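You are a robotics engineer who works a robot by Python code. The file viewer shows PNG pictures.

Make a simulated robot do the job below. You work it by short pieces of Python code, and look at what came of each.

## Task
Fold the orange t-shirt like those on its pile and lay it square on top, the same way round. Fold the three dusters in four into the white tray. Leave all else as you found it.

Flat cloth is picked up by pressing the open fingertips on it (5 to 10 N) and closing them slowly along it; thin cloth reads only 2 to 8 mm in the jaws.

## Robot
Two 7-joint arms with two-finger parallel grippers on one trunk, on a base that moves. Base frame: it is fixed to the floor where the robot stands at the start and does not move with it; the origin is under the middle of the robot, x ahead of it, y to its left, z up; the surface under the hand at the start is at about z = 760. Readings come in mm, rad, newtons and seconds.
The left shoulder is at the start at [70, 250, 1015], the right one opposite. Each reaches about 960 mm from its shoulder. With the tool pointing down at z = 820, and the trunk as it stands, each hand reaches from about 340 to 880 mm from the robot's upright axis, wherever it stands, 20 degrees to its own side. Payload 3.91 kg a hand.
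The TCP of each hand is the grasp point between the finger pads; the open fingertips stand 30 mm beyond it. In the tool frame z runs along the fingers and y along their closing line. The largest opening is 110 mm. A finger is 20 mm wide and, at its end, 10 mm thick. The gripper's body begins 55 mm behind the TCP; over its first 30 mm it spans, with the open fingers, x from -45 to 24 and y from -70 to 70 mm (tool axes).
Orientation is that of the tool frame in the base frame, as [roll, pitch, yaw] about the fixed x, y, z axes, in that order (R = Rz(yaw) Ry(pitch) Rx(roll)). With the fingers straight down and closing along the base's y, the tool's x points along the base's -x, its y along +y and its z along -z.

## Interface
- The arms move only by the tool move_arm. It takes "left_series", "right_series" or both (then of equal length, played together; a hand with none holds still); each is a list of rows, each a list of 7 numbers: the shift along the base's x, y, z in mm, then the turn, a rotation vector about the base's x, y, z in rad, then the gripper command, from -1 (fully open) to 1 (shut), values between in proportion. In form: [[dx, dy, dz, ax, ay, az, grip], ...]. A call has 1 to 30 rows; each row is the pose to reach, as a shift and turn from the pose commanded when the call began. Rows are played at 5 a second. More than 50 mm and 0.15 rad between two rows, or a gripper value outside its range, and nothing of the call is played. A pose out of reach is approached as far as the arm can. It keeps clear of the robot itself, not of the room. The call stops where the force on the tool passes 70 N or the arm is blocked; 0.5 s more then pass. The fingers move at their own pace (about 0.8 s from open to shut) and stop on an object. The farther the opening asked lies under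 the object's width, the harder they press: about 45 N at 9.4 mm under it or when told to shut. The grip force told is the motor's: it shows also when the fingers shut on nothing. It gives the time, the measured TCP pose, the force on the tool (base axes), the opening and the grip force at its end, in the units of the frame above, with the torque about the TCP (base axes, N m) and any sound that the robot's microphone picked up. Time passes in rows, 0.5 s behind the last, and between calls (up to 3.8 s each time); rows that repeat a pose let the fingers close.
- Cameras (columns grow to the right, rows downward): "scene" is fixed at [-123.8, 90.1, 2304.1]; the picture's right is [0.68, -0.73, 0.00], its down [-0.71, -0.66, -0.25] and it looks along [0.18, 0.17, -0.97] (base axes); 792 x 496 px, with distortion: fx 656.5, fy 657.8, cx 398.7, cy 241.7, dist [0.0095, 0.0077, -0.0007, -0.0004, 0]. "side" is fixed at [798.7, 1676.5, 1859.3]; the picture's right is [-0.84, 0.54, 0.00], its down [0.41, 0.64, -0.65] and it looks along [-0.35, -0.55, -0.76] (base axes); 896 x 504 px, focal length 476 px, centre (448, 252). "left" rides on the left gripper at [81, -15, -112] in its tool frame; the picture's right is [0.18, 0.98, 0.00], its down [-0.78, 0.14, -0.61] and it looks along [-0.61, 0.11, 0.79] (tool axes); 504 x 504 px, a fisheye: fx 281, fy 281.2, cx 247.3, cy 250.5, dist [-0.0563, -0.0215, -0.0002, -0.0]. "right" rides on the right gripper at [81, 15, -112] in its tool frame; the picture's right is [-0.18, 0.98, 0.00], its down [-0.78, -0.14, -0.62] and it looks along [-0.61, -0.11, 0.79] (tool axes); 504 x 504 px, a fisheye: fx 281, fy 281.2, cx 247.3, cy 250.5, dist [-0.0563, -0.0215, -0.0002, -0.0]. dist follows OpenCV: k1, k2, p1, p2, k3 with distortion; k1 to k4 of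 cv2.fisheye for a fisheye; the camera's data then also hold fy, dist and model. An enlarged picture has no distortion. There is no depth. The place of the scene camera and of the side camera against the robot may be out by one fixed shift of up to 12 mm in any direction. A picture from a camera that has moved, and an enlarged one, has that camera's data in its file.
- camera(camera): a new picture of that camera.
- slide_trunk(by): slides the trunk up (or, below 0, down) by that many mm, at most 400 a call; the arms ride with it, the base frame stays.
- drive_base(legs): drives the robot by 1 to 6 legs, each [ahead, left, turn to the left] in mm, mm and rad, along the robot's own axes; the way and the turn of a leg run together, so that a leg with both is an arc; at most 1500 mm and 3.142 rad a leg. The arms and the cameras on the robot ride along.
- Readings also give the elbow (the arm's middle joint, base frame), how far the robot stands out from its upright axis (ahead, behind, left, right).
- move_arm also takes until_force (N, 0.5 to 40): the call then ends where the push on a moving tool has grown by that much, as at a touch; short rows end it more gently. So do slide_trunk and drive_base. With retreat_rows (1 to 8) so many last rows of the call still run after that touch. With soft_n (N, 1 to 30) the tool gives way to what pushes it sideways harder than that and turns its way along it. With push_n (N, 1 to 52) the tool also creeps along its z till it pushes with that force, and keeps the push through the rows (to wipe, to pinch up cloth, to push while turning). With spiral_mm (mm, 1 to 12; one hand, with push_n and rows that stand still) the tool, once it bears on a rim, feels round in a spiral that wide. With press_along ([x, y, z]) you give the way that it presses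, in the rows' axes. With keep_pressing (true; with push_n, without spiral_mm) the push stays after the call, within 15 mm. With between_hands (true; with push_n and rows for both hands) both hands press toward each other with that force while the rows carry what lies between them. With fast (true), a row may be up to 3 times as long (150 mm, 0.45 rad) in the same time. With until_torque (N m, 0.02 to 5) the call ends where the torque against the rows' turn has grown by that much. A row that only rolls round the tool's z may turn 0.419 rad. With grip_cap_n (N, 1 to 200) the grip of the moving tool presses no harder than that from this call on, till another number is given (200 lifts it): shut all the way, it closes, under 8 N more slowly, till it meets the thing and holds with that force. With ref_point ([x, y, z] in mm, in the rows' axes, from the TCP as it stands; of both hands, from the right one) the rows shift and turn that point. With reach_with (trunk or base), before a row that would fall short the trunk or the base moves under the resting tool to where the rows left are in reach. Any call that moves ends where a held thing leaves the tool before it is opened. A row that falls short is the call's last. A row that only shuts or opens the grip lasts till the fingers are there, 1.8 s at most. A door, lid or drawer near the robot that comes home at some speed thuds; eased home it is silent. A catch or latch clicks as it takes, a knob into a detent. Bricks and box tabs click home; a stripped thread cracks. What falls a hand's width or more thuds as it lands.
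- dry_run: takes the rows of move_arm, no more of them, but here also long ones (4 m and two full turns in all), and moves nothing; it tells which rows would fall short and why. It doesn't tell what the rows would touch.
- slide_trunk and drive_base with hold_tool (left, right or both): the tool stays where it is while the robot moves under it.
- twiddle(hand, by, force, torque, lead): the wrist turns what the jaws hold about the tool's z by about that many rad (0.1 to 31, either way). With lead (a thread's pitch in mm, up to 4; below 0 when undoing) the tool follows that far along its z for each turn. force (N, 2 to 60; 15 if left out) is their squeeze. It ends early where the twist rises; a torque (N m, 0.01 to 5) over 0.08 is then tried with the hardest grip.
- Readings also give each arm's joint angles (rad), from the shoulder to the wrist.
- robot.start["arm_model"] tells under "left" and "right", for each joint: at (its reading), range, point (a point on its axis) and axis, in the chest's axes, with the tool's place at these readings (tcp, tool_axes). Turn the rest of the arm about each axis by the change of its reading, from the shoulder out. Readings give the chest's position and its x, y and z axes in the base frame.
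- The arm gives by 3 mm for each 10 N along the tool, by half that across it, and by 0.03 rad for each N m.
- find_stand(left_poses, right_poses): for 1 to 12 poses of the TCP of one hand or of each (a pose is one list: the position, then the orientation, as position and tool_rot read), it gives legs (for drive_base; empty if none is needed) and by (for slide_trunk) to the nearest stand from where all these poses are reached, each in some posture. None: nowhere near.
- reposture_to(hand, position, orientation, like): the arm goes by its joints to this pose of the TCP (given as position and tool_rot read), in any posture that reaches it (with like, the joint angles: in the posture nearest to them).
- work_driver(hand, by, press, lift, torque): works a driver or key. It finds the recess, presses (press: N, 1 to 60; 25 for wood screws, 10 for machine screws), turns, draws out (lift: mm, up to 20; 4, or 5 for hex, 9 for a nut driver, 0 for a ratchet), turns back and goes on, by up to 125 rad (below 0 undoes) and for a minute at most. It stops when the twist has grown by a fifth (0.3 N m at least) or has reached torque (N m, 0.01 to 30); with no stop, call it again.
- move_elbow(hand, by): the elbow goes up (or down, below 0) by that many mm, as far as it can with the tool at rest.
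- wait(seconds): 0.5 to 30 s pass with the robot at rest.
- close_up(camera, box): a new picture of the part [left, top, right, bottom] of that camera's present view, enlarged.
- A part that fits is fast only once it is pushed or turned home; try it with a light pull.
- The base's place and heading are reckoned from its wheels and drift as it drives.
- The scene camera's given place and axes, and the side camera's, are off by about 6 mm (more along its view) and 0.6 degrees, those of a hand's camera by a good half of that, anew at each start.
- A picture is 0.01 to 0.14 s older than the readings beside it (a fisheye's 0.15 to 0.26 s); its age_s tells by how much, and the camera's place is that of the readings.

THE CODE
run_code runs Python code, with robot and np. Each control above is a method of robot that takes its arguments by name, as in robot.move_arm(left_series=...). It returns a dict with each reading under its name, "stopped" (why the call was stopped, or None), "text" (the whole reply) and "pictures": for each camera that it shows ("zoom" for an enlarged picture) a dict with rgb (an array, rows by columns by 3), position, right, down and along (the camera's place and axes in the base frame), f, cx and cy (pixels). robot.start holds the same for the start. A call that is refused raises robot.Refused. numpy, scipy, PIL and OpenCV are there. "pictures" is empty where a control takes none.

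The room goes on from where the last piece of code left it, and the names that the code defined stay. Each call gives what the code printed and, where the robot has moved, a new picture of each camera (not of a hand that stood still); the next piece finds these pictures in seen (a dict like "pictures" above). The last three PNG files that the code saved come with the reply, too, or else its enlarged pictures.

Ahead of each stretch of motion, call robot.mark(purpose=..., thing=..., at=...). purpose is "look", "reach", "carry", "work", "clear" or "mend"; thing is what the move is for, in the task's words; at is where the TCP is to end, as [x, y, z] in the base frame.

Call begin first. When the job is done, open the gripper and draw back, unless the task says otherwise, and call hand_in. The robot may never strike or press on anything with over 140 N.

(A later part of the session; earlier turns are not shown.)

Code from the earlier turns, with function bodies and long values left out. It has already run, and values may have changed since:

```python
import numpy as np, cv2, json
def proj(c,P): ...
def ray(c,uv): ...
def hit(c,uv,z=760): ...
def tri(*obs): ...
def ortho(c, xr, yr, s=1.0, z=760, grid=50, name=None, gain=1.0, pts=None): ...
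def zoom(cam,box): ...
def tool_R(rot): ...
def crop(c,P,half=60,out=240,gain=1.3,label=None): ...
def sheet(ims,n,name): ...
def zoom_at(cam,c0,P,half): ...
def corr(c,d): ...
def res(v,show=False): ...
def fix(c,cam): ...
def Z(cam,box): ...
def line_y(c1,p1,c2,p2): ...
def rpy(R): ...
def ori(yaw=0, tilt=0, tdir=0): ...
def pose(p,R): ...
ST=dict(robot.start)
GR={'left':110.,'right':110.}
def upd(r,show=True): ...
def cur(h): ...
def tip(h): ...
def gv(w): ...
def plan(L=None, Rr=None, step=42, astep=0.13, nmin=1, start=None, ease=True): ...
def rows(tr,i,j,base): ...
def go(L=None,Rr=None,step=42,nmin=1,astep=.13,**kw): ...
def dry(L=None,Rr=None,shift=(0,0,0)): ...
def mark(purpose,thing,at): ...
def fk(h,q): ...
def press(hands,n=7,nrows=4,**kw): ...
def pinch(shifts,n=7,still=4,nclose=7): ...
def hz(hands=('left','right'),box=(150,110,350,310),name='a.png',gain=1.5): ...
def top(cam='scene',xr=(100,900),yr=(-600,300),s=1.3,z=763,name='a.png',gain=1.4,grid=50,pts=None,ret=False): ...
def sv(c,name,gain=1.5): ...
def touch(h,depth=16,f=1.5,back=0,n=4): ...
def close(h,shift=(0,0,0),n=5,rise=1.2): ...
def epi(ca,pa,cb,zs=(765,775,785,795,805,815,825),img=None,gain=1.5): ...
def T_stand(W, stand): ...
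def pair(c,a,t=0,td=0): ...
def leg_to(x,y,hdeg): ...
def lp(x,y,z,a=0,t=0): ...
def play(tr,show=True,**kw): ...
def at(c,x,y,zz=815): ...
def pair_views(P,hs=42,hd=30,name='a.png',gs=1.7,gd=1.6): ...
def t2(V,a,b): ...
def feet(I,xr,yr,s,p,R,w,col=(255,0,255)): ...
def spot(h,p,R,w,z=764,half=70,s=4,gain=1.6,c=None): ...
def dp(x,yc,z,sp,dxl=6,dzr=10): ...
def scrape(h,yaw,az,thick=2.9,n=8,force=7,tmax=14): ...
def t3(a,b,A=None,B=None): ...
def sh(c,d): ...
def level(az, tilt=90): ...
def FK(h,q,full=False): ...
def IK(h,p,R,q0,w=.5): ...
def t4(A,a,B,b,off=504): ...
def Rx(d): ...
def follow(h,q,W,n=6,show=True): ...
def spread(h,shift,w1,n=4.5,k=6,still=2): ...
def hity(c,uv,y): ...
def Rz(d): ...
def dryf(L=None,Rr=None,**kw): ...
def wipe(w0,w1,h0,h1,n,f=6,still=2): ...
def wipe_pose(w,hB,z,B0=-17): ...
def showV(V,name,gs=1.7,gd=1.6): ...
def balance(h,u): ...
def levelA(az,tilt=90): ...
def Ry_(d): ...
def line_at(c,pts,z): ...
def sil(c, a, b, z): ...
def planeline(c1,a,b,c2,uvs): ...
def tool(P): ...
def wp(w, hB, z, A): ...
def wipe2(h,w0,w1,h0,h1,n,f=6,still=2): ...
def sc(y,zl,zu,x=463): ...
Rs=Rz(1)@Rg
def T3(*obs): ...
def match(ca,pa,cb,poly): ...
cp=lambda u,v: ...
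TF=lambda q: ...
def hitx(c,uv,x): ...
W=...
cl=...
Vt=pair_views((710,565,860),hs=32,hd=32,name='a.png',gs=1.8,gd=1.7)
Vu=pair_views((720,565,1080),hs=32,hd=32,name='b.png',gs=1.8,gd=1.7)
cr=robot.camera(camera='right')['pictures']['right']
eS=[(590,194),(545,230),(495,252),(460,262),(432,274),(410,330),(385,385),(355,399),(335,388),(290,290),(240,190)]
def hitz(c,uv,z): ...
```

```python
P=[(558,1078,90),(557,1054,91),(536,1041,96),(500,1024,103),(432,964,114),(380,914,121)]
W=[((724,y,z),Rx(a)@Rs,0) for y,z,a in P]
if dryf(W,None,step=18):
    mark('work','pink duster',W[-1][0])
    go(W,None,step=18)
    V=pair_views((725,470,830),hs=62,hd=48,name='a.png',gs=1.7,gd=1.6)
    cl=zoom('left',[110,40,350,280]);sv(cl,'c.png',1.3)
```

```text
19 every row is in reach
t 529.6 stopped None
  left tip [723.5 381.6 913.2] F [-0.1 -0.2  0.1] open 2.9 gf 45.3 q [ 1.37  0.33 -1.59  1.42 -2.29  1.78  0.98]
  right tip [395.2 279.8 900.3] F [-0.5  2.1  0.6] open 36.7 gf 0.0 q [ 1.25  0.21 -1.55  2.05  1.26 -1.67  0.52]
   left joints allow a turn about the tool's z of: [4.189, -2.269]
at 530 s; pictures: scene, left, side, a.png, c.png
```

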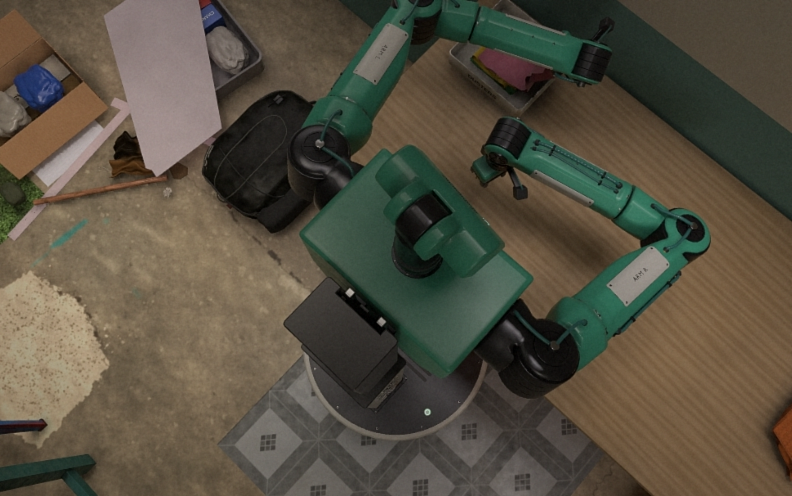

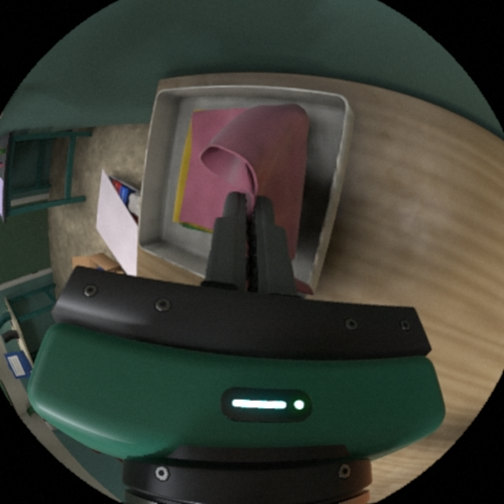

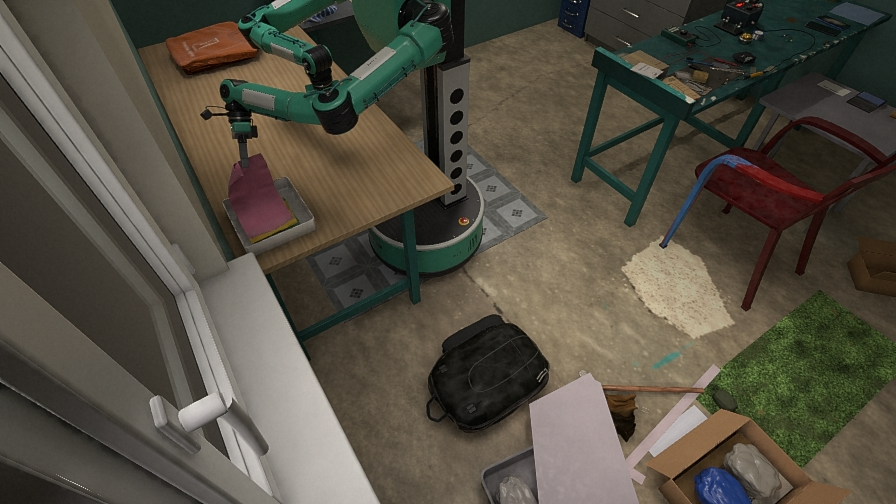

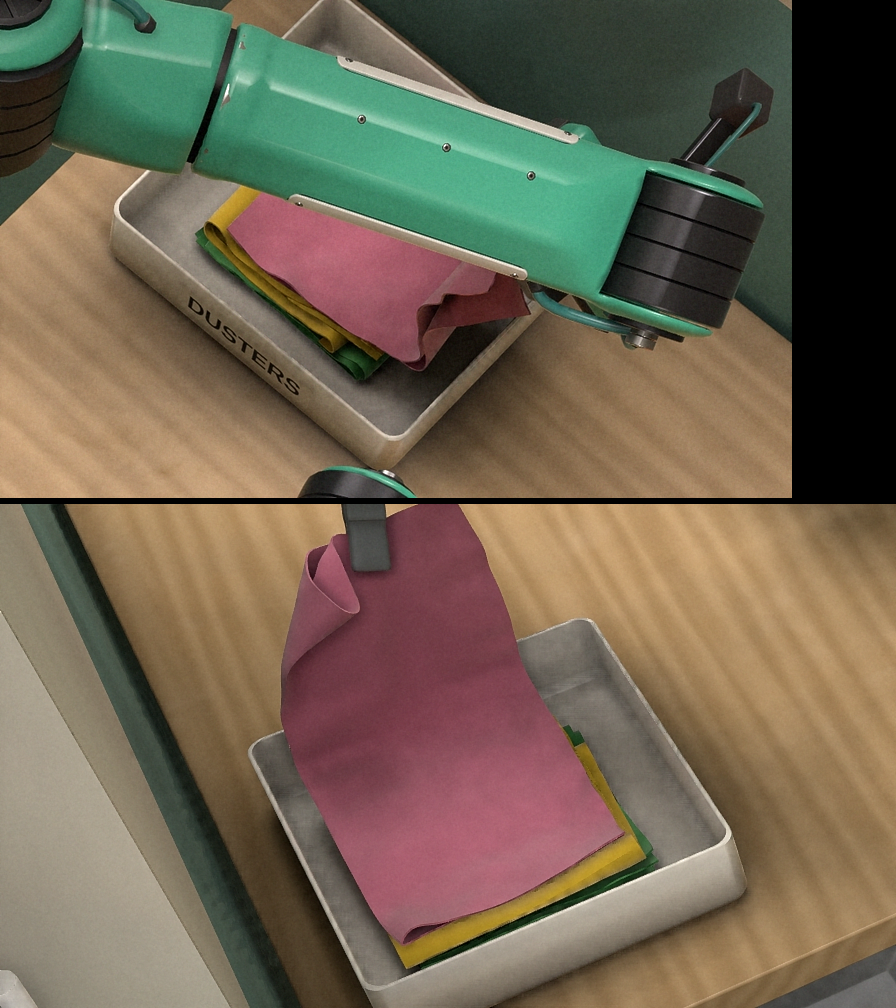

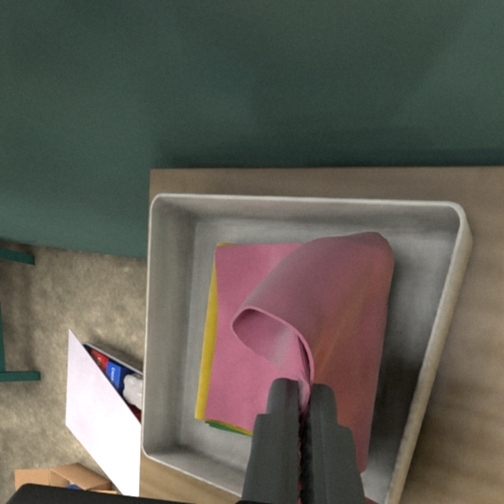

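```python
print('tail told',hit(cl,(217,245),788).round(1),hit(cl,(207,420),788).round(1),'yellow',hit(cl,(195,419),783).round(1))
print('tail scene',t2(V,(229,233),(624,833)),hit(V[1],(403,940),790).round(1))
P=[(726,408,903,102),(731,445,894,72),(738,482,872,44)]
W=[((x,y,z),Rx(a)@Rs,0) for x,y,z,a in P]
follow('left',np.array(ST['left_joint angles']),W)
if dryf(W+[((724,528,808),Rx(50)@Rs,0)],None,step=18):
    mark('work','pink duster',W[-1][0])
    go(W,None,step=18)
    V=pair_views((725,480,820),hs=55,hd=42,name='a.png',gs=1.7,gd=1.6)
    cl=zoom('left',[120,50,360,290]);sv(cl,'c.png',1.3)
```

```text
tail told [803.8 539.3 788. ] [660.5 532.7 788. ] yellow [655.8 551.1 783. ]
tail scene (array([655.4, 542.6, 792.9]), 0.7) [898.4 875.7 790. ]
    [726. 408. 903.] [ 1.3   0.52 -1.44  1.51 -2.18  1.54  0.95] 0.0 [ 434.  659. 1122.]
    [731. 445. 894.] [ 1.13  0.74 -1.22  1.52 -1.87  1.15  0.75] 0.0 [ 369.  736. 1092.]
    [738. 482. 872.] [ 0.88  0.8  -0.96  1.32 -1.35  0.96  0.28] 0.0 [ 321.  754. 1042.]
19 every row is in reach
t 533.2 stopped None
  left tip [737.2 482.5 872. ] F [ 0.  -0.2 -0.1] open 2.9 gf 45.1 q [ 0.89  0.81 -0.98  1.35 -1.36  0.95  0.3 ]
  right tip [395.2 280.2 900.3] F [-0.3  2.   0.2] open 36.7 gf 0.1 q [ 1.25  0.21 -1.55  2.05  1.26 -1.67  0.52]
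   left joints allow a turn about the tool's z of: [3.316, -2.793]
at 534 s; pictures: scene, left, side, a.png, c.png
```

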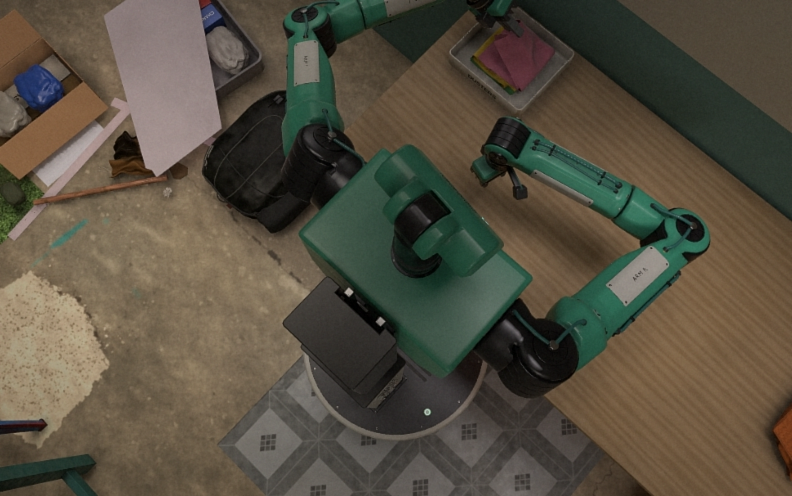

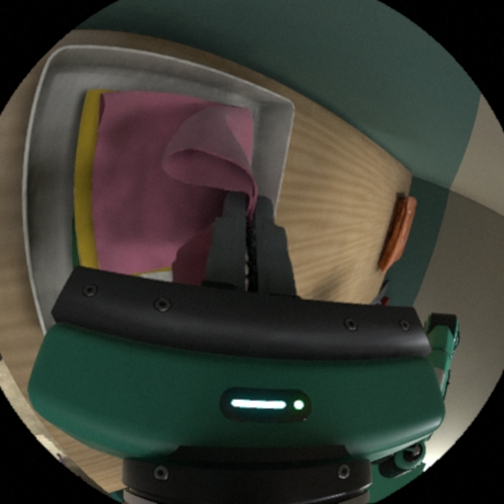

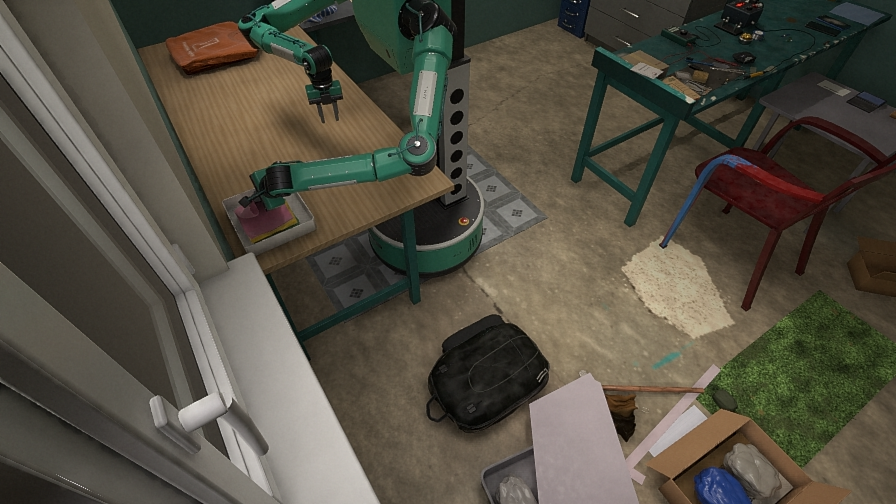

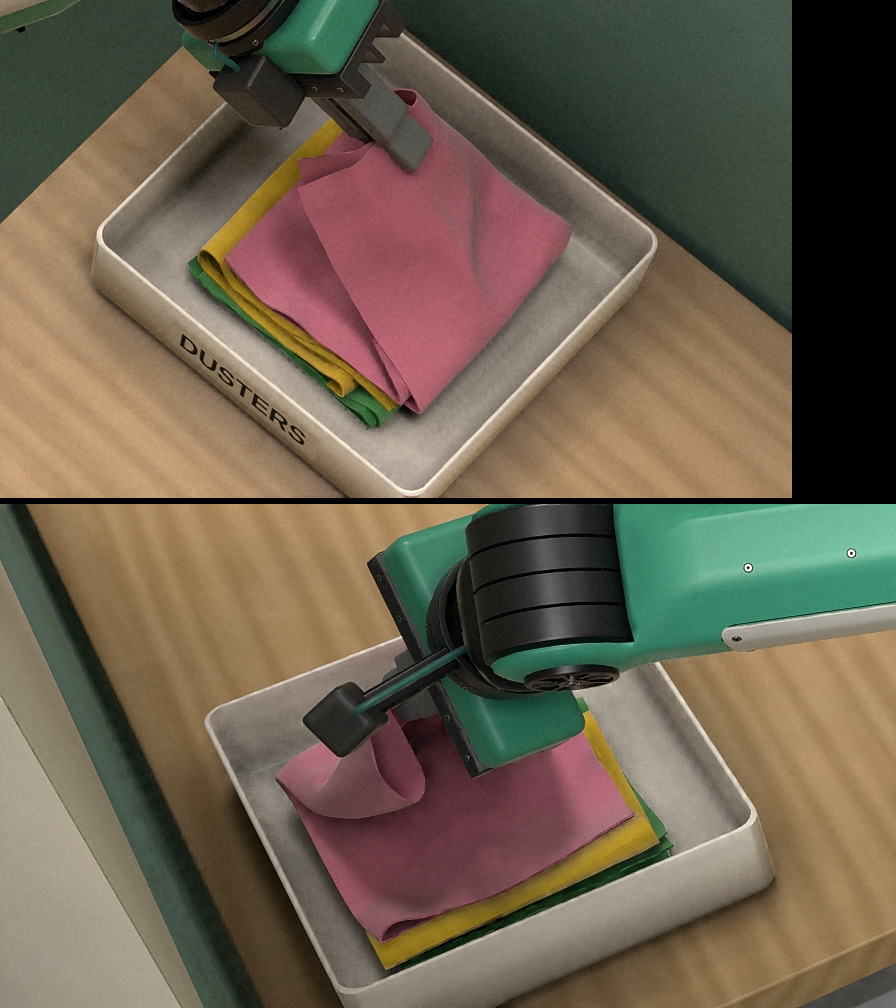

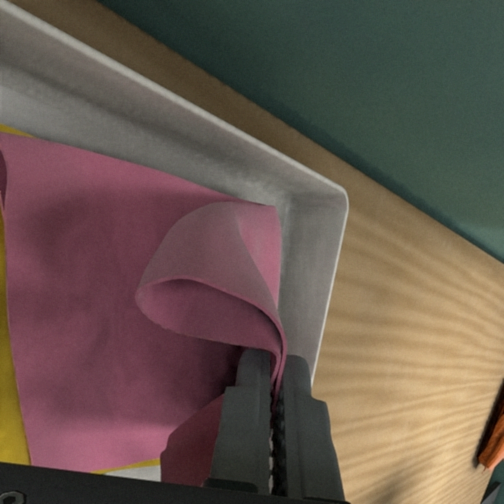

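```python
print('nose',t4(cl,(140,297),V[1],(415,802)))
print('side bulge',t4(cl,(215,203),V[1],(305,808)),t4(cl,(277,208),V[1],(277,777)),t2(V,(570,232),(277,777)))
print('root',T3((cl,(268,325)),(V[0],(412,92))))
cl0=robot.camera(camera='left')['pictures']['left']
c4=zoom('left',[140,190,260,310]);sv(c4,'b.png',1.8)
Vz=pair_views((730,485,830),hs=30,hd=24,name='a.png',gs=1.8,gd=1.8)
print('fold free',hit(V[0],(418,413),795).round(1))
```

```text
nose (array([756.6, 522. , 837.1]), 5.4)
side bulge (array([799.3, 492.7, 835.9]), 1.1) (array([804.4, 467.3, 842.2]), 3.1) (array([803.6, 413. , 792.5]), 0.1)
root (array([758.3, 509. , 884.7]), array([4.3, 4.3]))
fold free [657.2 401.7 795. ]
at 534 s; pictures: b.png, a.png
```

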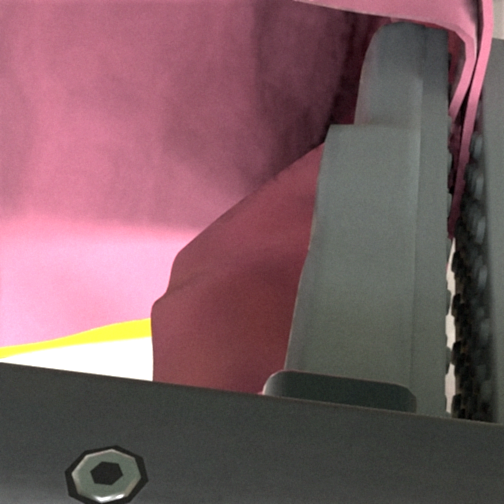

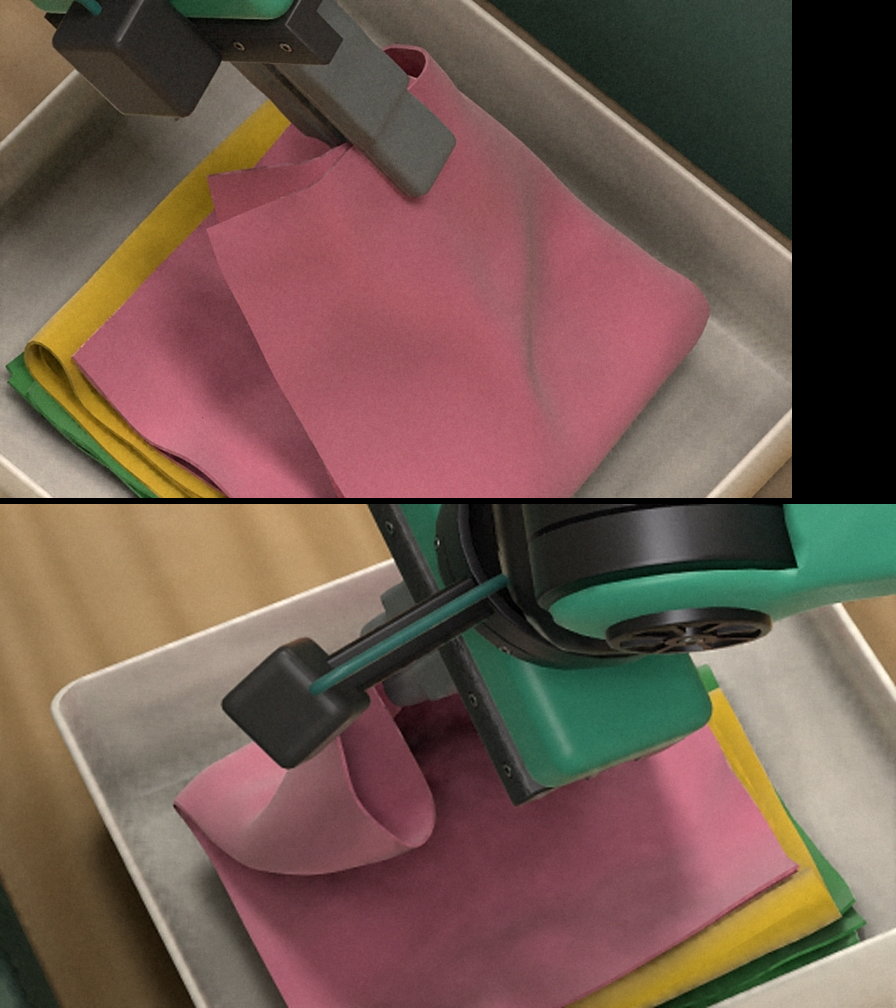

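```python
c5=zoom('left',[70,70,270,290]);sv(c5,'a.png',1.8)
print(c5['position'],c5['rgb'].shape)
Vz=pair_views((745,510,810),hs=36,hd=30,name='b.png',gs=1.8,gd=1.8)
```

```text
[772.1 608.  973.5] (504, 504, 3)
at 534 s; pictures: a.png, b.png
```

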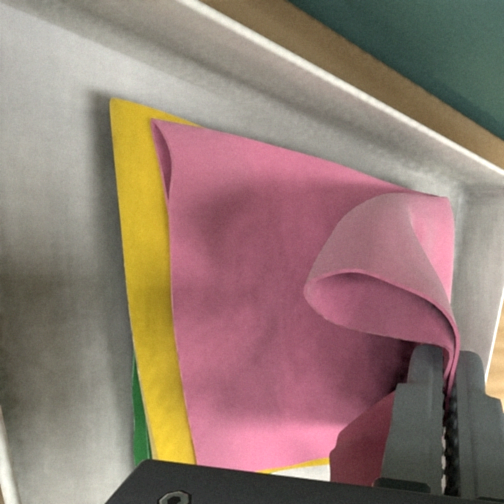

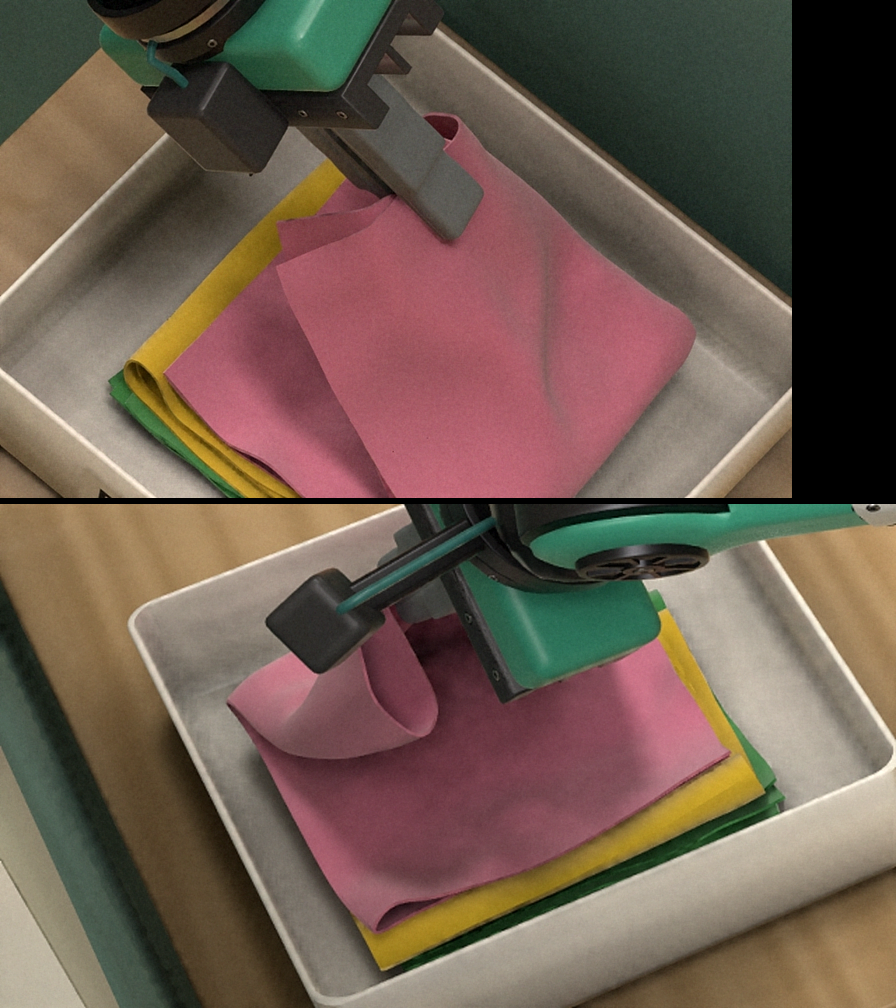

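```python
print('tail fold corner',t4(c5,(152,121),Vz[1],(378,931)),'yellow corner',t4(c5,(110,99),Vz[1],(382,969)),'2nd fold corner',t4(c5,(450,198),Vz[1],(227,703)),t2(Vz,(695,330),(227,703)))
def shifted(c,d):
    o=dict(c);o['position']=np.array(c['position'])+np.array(d,float);return o
for d in [(-8,3.5,3),(-8,8,0),(-8,12,0)]:
    cc=shifted(c5,d)
    print(d,'tail',t4(cc,(152,121),Vz[1],(378,931)),'yel',t4(cc,(110,99),Vz[1],(382,969)),'nose',t4(cc,(305,293),Vz[1],(424,737)),'bulge',t4(cc,(365,200),Vz[1],(290,754)))
print('free corners',hit(Vz[0],(279,220),845).round(),hit(Vz[0],(277,266),855).round())
```

```text
tail fold corner (array([798.9, 556.8, 794.9]), 5.7) yellow corner (array([803.1, 564.6, 784.4]), 5.4) 2nd fold corner (array([805.4, 465.1, 840.1]), 3.1) (array([804.8, 413.5, 792.7]), 0.2)
(-8, 3.5, 3) tail (array([795.4, 558. , 794.2]), 1.9) yel (array([799.5, 566.2, 784.1]), 1.5) nose (array([752.4, 529.6, 843.8]), 1.1) bulge (array([791.9, 493.2, 826.1]), 2.0)
(-8, 8, 0) tail (array([794.6, 564.9, 800.4]), 0.9) yel (array([798.7, 572.5, 789.8]), 0.6) nose (array([753.3, 543.4, 856.1]), 1.4) bulge (array([790.8, 507.6, 837.3]), 3.6)
(-8, 12, 0) tail (array([794.2, 570.2, 805.2]), 0.5) yel (array([798.3, 577.5, 794.3]), 0.2) nose (array([753.9, 552.2, 863.8]), 1.5) bulge (array([790.3, 516.5, 844.5]), 4.4)
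free corners [704. 540. 845.] [684. 526. 855.]
at 534 s; pictures: none, as the robot has not moved
```

```python
P=[(752,494,850,44),(757,502,829,44),(738,511,819,45),(709,517,812,47)]
W=[((x,y,z),Rx(a)@Rs,0) for x,y,z,a in P]
if dryf(W,None,step=10):
    mark('work','pink duster',W[-1][0])
    go(W,None,step=10)
    V=pair_views((725,480,800),hs=45,hd=36,name='a.png',gs=1.7,gd=1.6)
    cl=zoom('left',[120,50,360,290]);sv(cl,'c.png',1.4)
```

```text
13 every row is in reach
t 537.2 stopped None
  left tip [709.4 515.9 812.6] F [-0.2 -0.1  0.2] open 2.9 gf 45.2 q [ 0.79  0.86 -0.97  1.34 -1.35  0.9   0.19]
  right tip [395.2 280.2 900.3] F [-0.3  2.   0.4] open 36.7 gf 0.0 q [ 1.25  0.21 -1.55  2.05  1.26 -1.67  0.52]
   left joints allow a turn about the tool's z of: [3.142, -3.665]
at 537 s; pictures: scene, left, side, a.png, c.png
```

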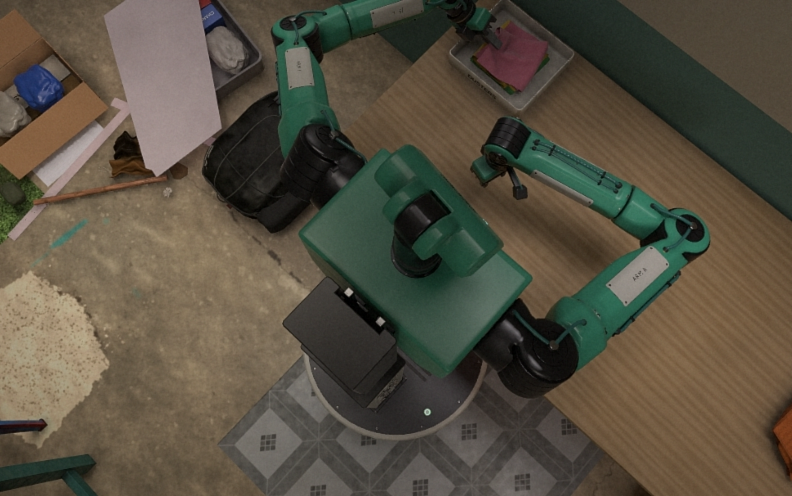

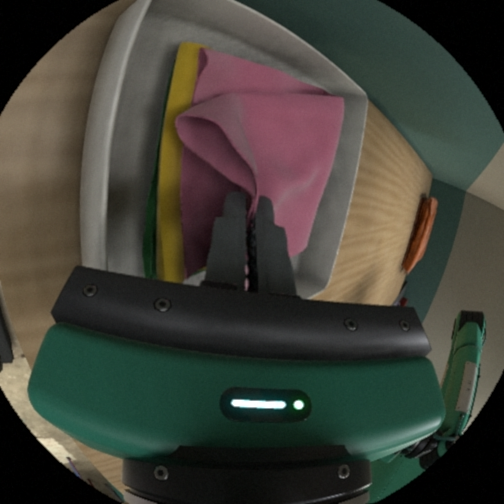

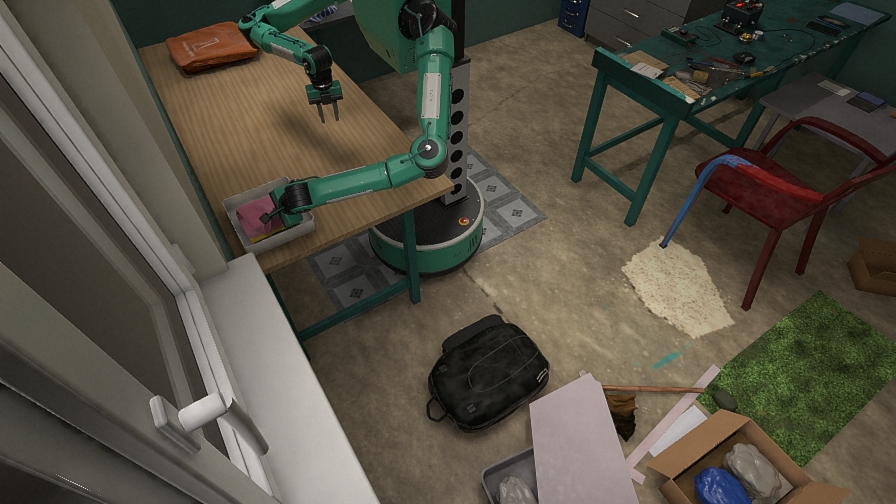

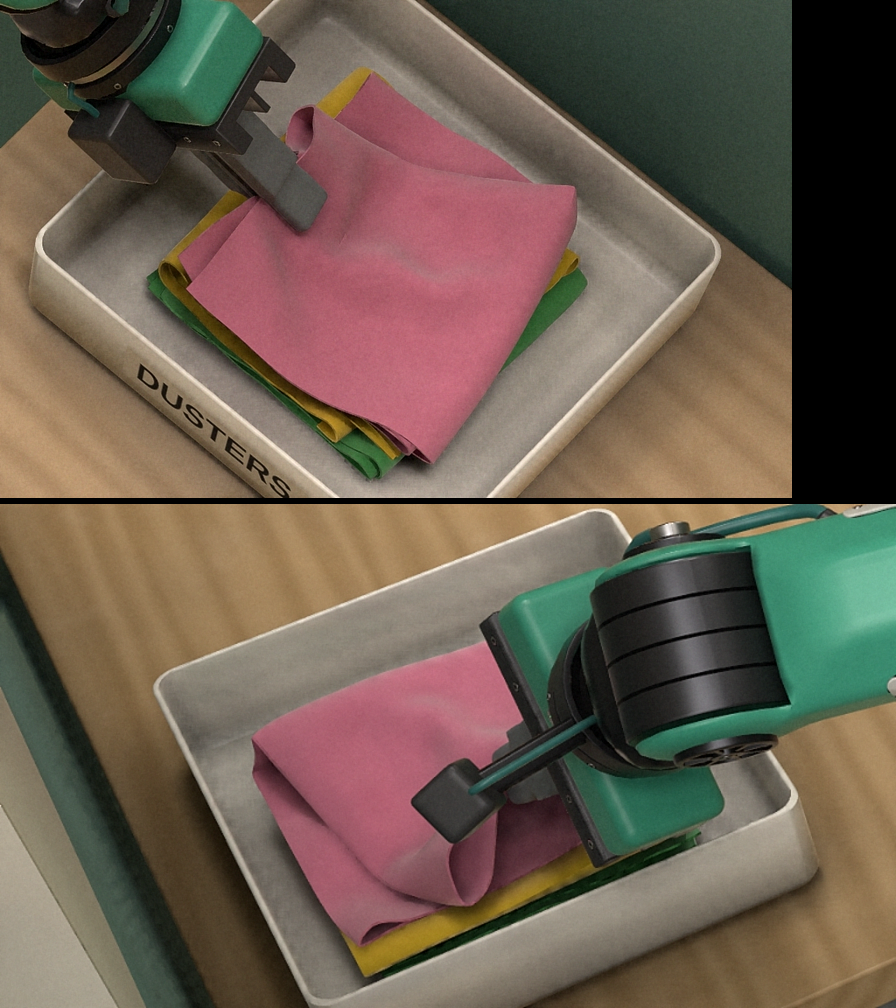

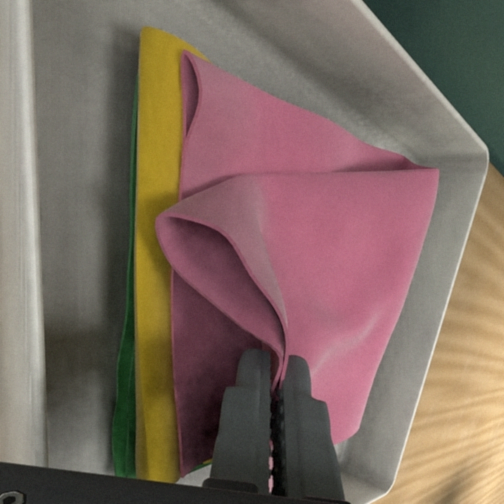

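```python
for n,q,z in [('flap free top',(188,288),803),('flap free 2',(185,256),800),('free mid',(290,390),795),('fold2 free',(431,463),790),('fold2 far',(577,187),800),('tail far',(374,71),788),('nose',(290,135),795),('arch',(316,106),815),('yel',(158,270),785)]:print(n,hit(V[0],q,z).round(1))
print(t2(V,(577,187),(255,738)),t2(V,(374,71),(361,945)),t2(V,(290,138),(478,905)),t2(V,(316,106),(452,848)))
ortho(V[0],(600,840),(360,610),3,795,25,'a.png',1.6)
```

```text
flap free top [643.4 537.8 803. ]
flap free 2 [656.3 550.7 800. ]
free mid [640.6 471.4 795. ]
fold2 free [659.7 401.2 790. ]
fold2 far [808.3 441.6 800. ]
tail far [796.9 554.1 788. ]
nose [740.  558.4 795. ]
arch [748.3 553.4 815. ]
yel [649.9 559.6 785. ]
(array([795.7, 437.7, 818.3]), 1.2) (array([794.8, 553.8, 789.6]), 1.0) (array([743.2, 559.1, 788.6]), 0.8) (array([744.7, 552.2, 819.7]), 0.8)
at 537 s; pictures: a.png
```

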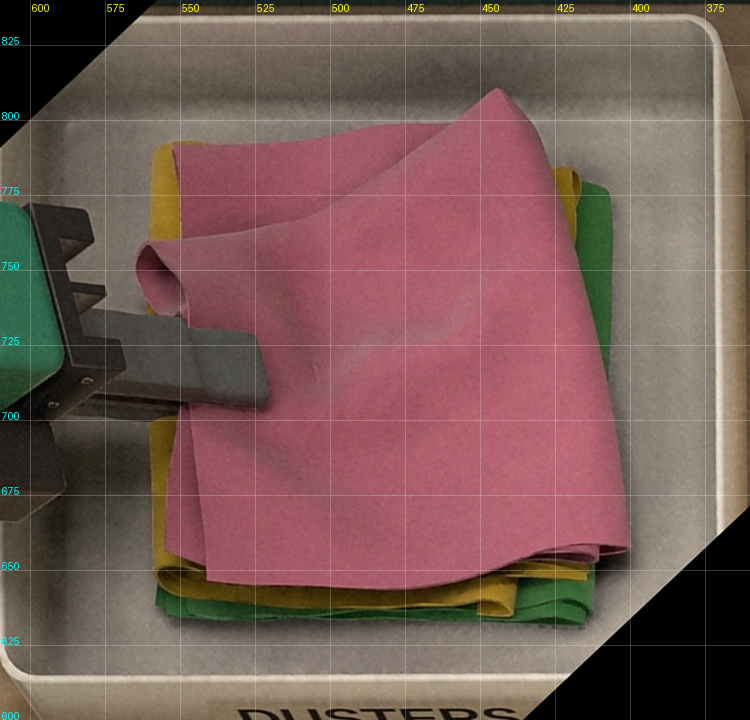

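```python
Rq=Rx(44)@Rs
W0=[((714,517,805),Rq,0)]
W=[((717,510,810),Rq,24),((745,508,809),Rq,26),((776,508,808.5),Rq,26)]
if dryf(W0+W,None,step=8):
    mark('work','pink duster',W[-1][0])
    go(W0,None,nmin=2)
    GR['left']=8.
    go(W,None,step=8)
    V=pair_views((735,490,800),hs=45,hd=36,name='a.png',gs=1.7,gd=1.6)
    cl=zoom('left',[120,50,360,290]);sv(cl,'c.png',1.4)
```

```text
13 every row is in reach
t 538.2 stopped None
  left tip [714.4 516.5 804.5] F [-0.1  0.   0. ] open 2.9 gf 45.2 q [ 0.77  0.83 -0.95  1.28 -1.29  0.92  0.12]
  right tip [395.2 280.3 900.3] F [-0.1  2.2  0.6] open 36.7 gf 0.0 q [ 1.25  0.21 -1.55  2.05  1.26 -1.67  0.52]
   left joints allow a turn about the tool's z of: [3.142, -2.967]
t 540.9 stopped None
  left tip [775.7 507.7 808.9] F [0.  0.1 0.4] open 25.9 gf 0.0 q [ 0.89  0.68 -0.95  1.02 -1.28  1.    0.04]
  right tip [395.2 280.2 900.3] F [-0.5  2.1  0.5] open 36.7 gf 0.0 q [ 1.25  0.21 -1.55  2.05  1.26 -1.67  0.52]
   left joints allow a turn about the tool's z of: [2.967, -2.967]
at 541 s; pictures: scene, left, side, a.png, c.png
```

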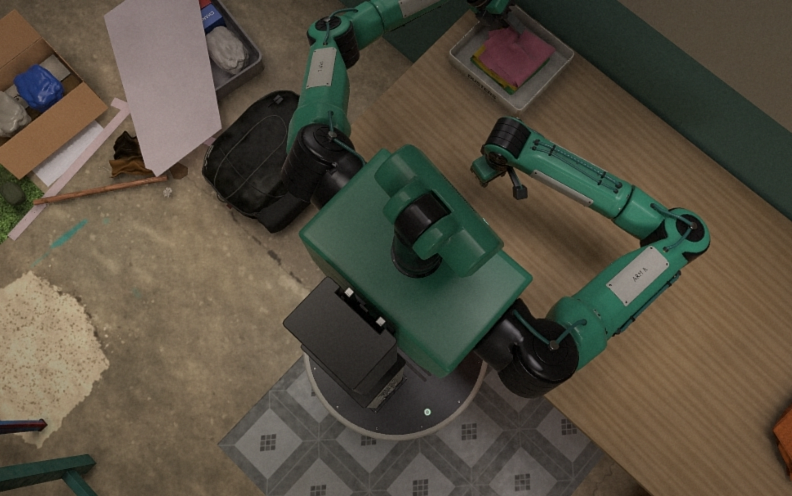

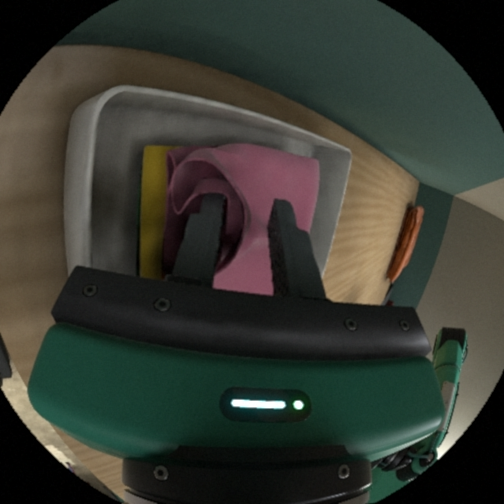

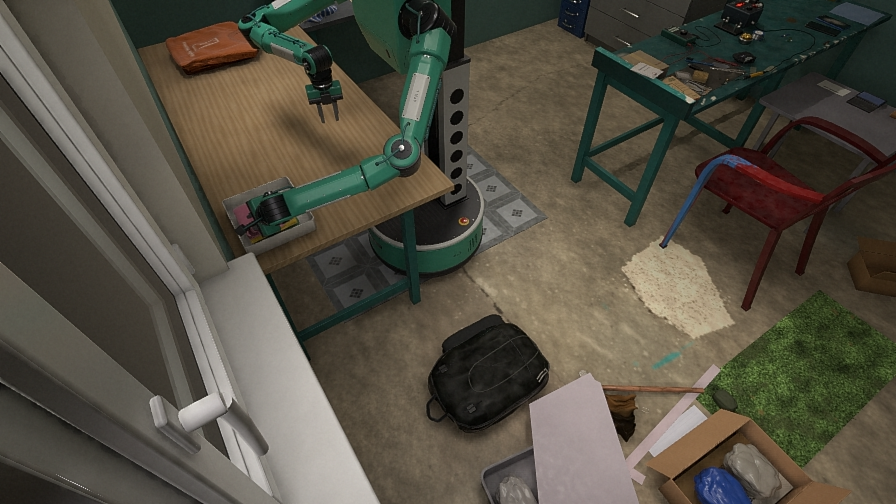

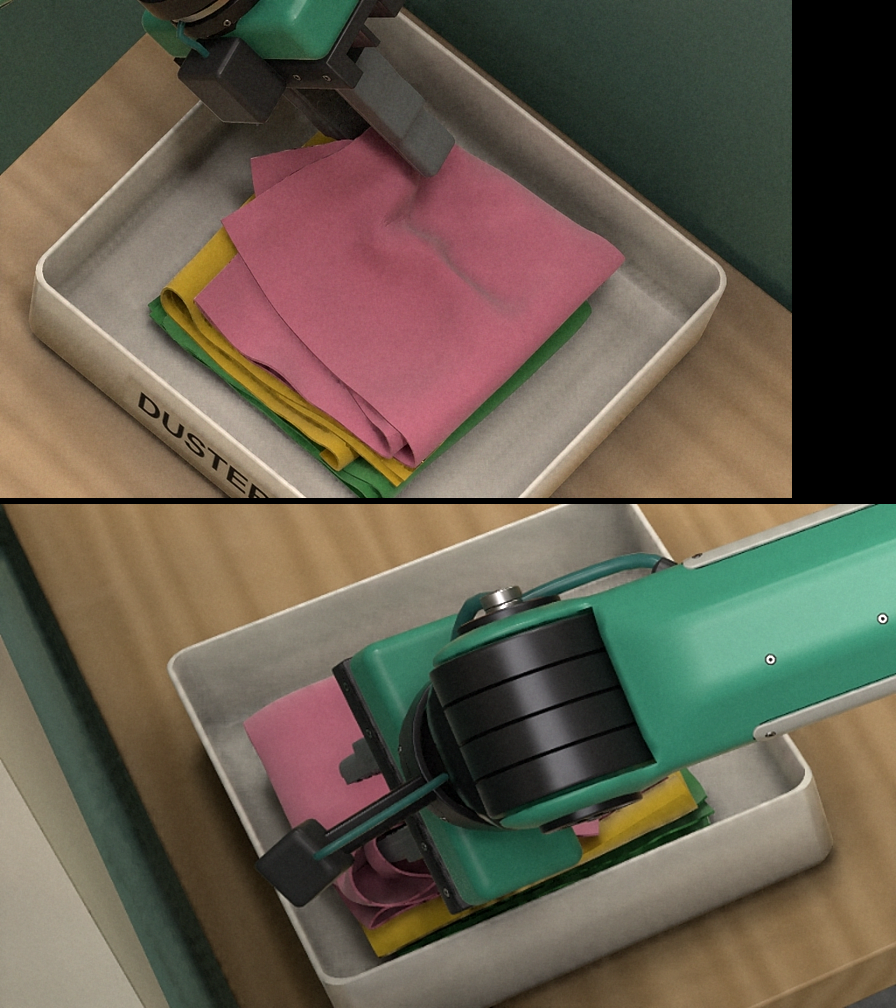

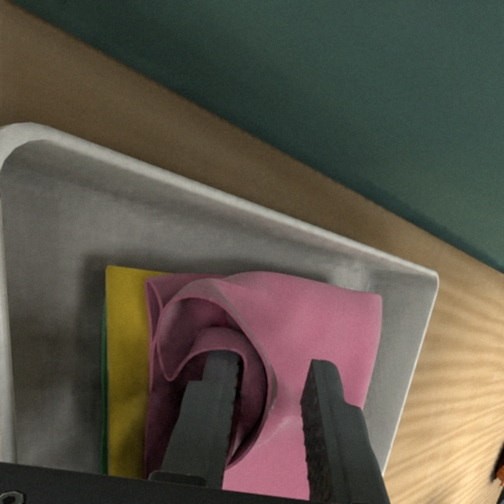

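```python
ortho(V[0],(600,840),(360,610),3,797,25,'a.png',1.6)
for n,q,z in [('flap free top',(222,222),803),('flap free 2',(251,157),805),('low free',(195,301),790),('fold2 free',(415,467),790),('fold2 far',(625,259),795),('fing',(434,178),815)]:print(n,hit(V[0],q,z).round(1))
c5=zoom('left',[155,125,295,285]);sv(c5,'b.png',2.0)
Vz=pair_views((775,540,805),hs=20,hd=16,name='c.png',gs=1.8,gd=2.0)
```

```text
flap free top [689.7 558.9 803. ]
flap free 2 [723.1 570.8 805. ]
low free [657.5 544.9 790. ]
fold2 free [663.3 415.8 790. ]
fold2 far [807.4 413.1 795. ]
fing [766.9 499.3 815. ]
at 541 s; pictures: a.png, b.png, c.png
```

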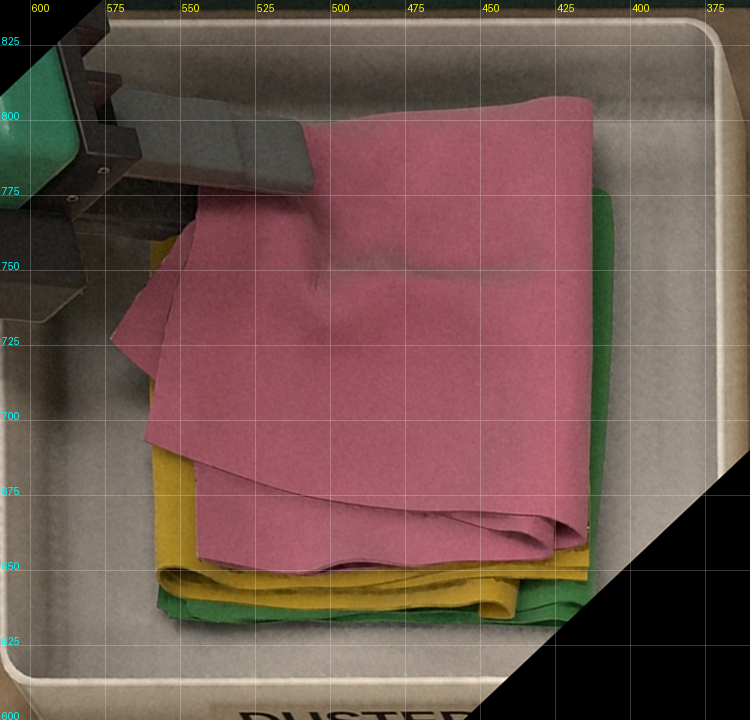

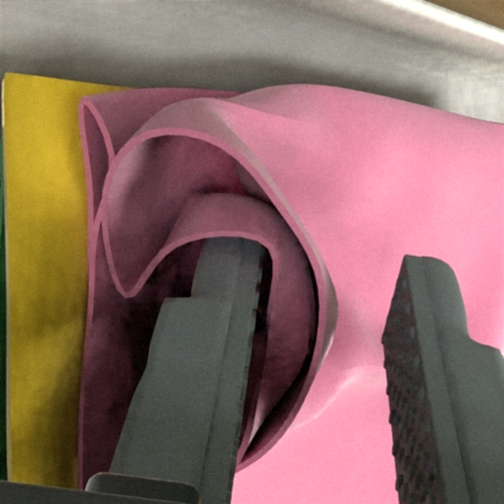

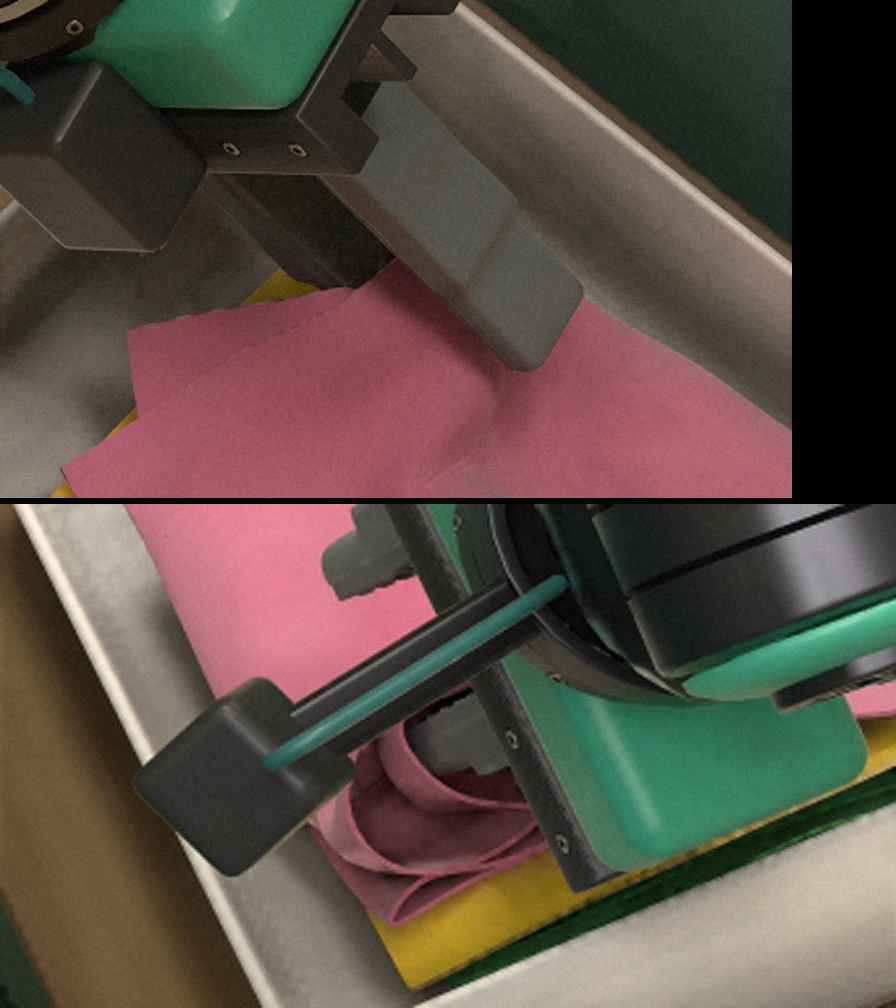

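```python
W=[((744,508,809),Rq,26)]
mark('mend','pink duster',(718,508,809))
go(W,None,step=8)
V=pair_views((735,490,800),hs=45,hd=36,name='b.png',gs=1.7,gd=1.6)
ortho(V[0],(600,840),(360,610),3,797,25,'a.png',1.6)
c5=zoom('left',[140,95,300,285]);sv(c5,'c.png',1.8)
```

```text
t 542.0 stopped None
  left tip [744.3 508.4 809.2] F [0.1 0.1 0.1] open 25.9 gf 0.0 q [ 0.83  0.76 -0.96  1.18 -1.3   0.94  0.12]
  right tip [395.1 280.3 900.3] F [-0.5  1.9  0.2] open 36.7 gf 0.0 q [ 1.25  0.21 -1.55  2.05  1.26 -1.67  0.52]
   left joints allow a turn about the tool's z of: [3.142, -2.967]
at 542 s; pictures: scene, left, side, b.png, a.png, c.png
```

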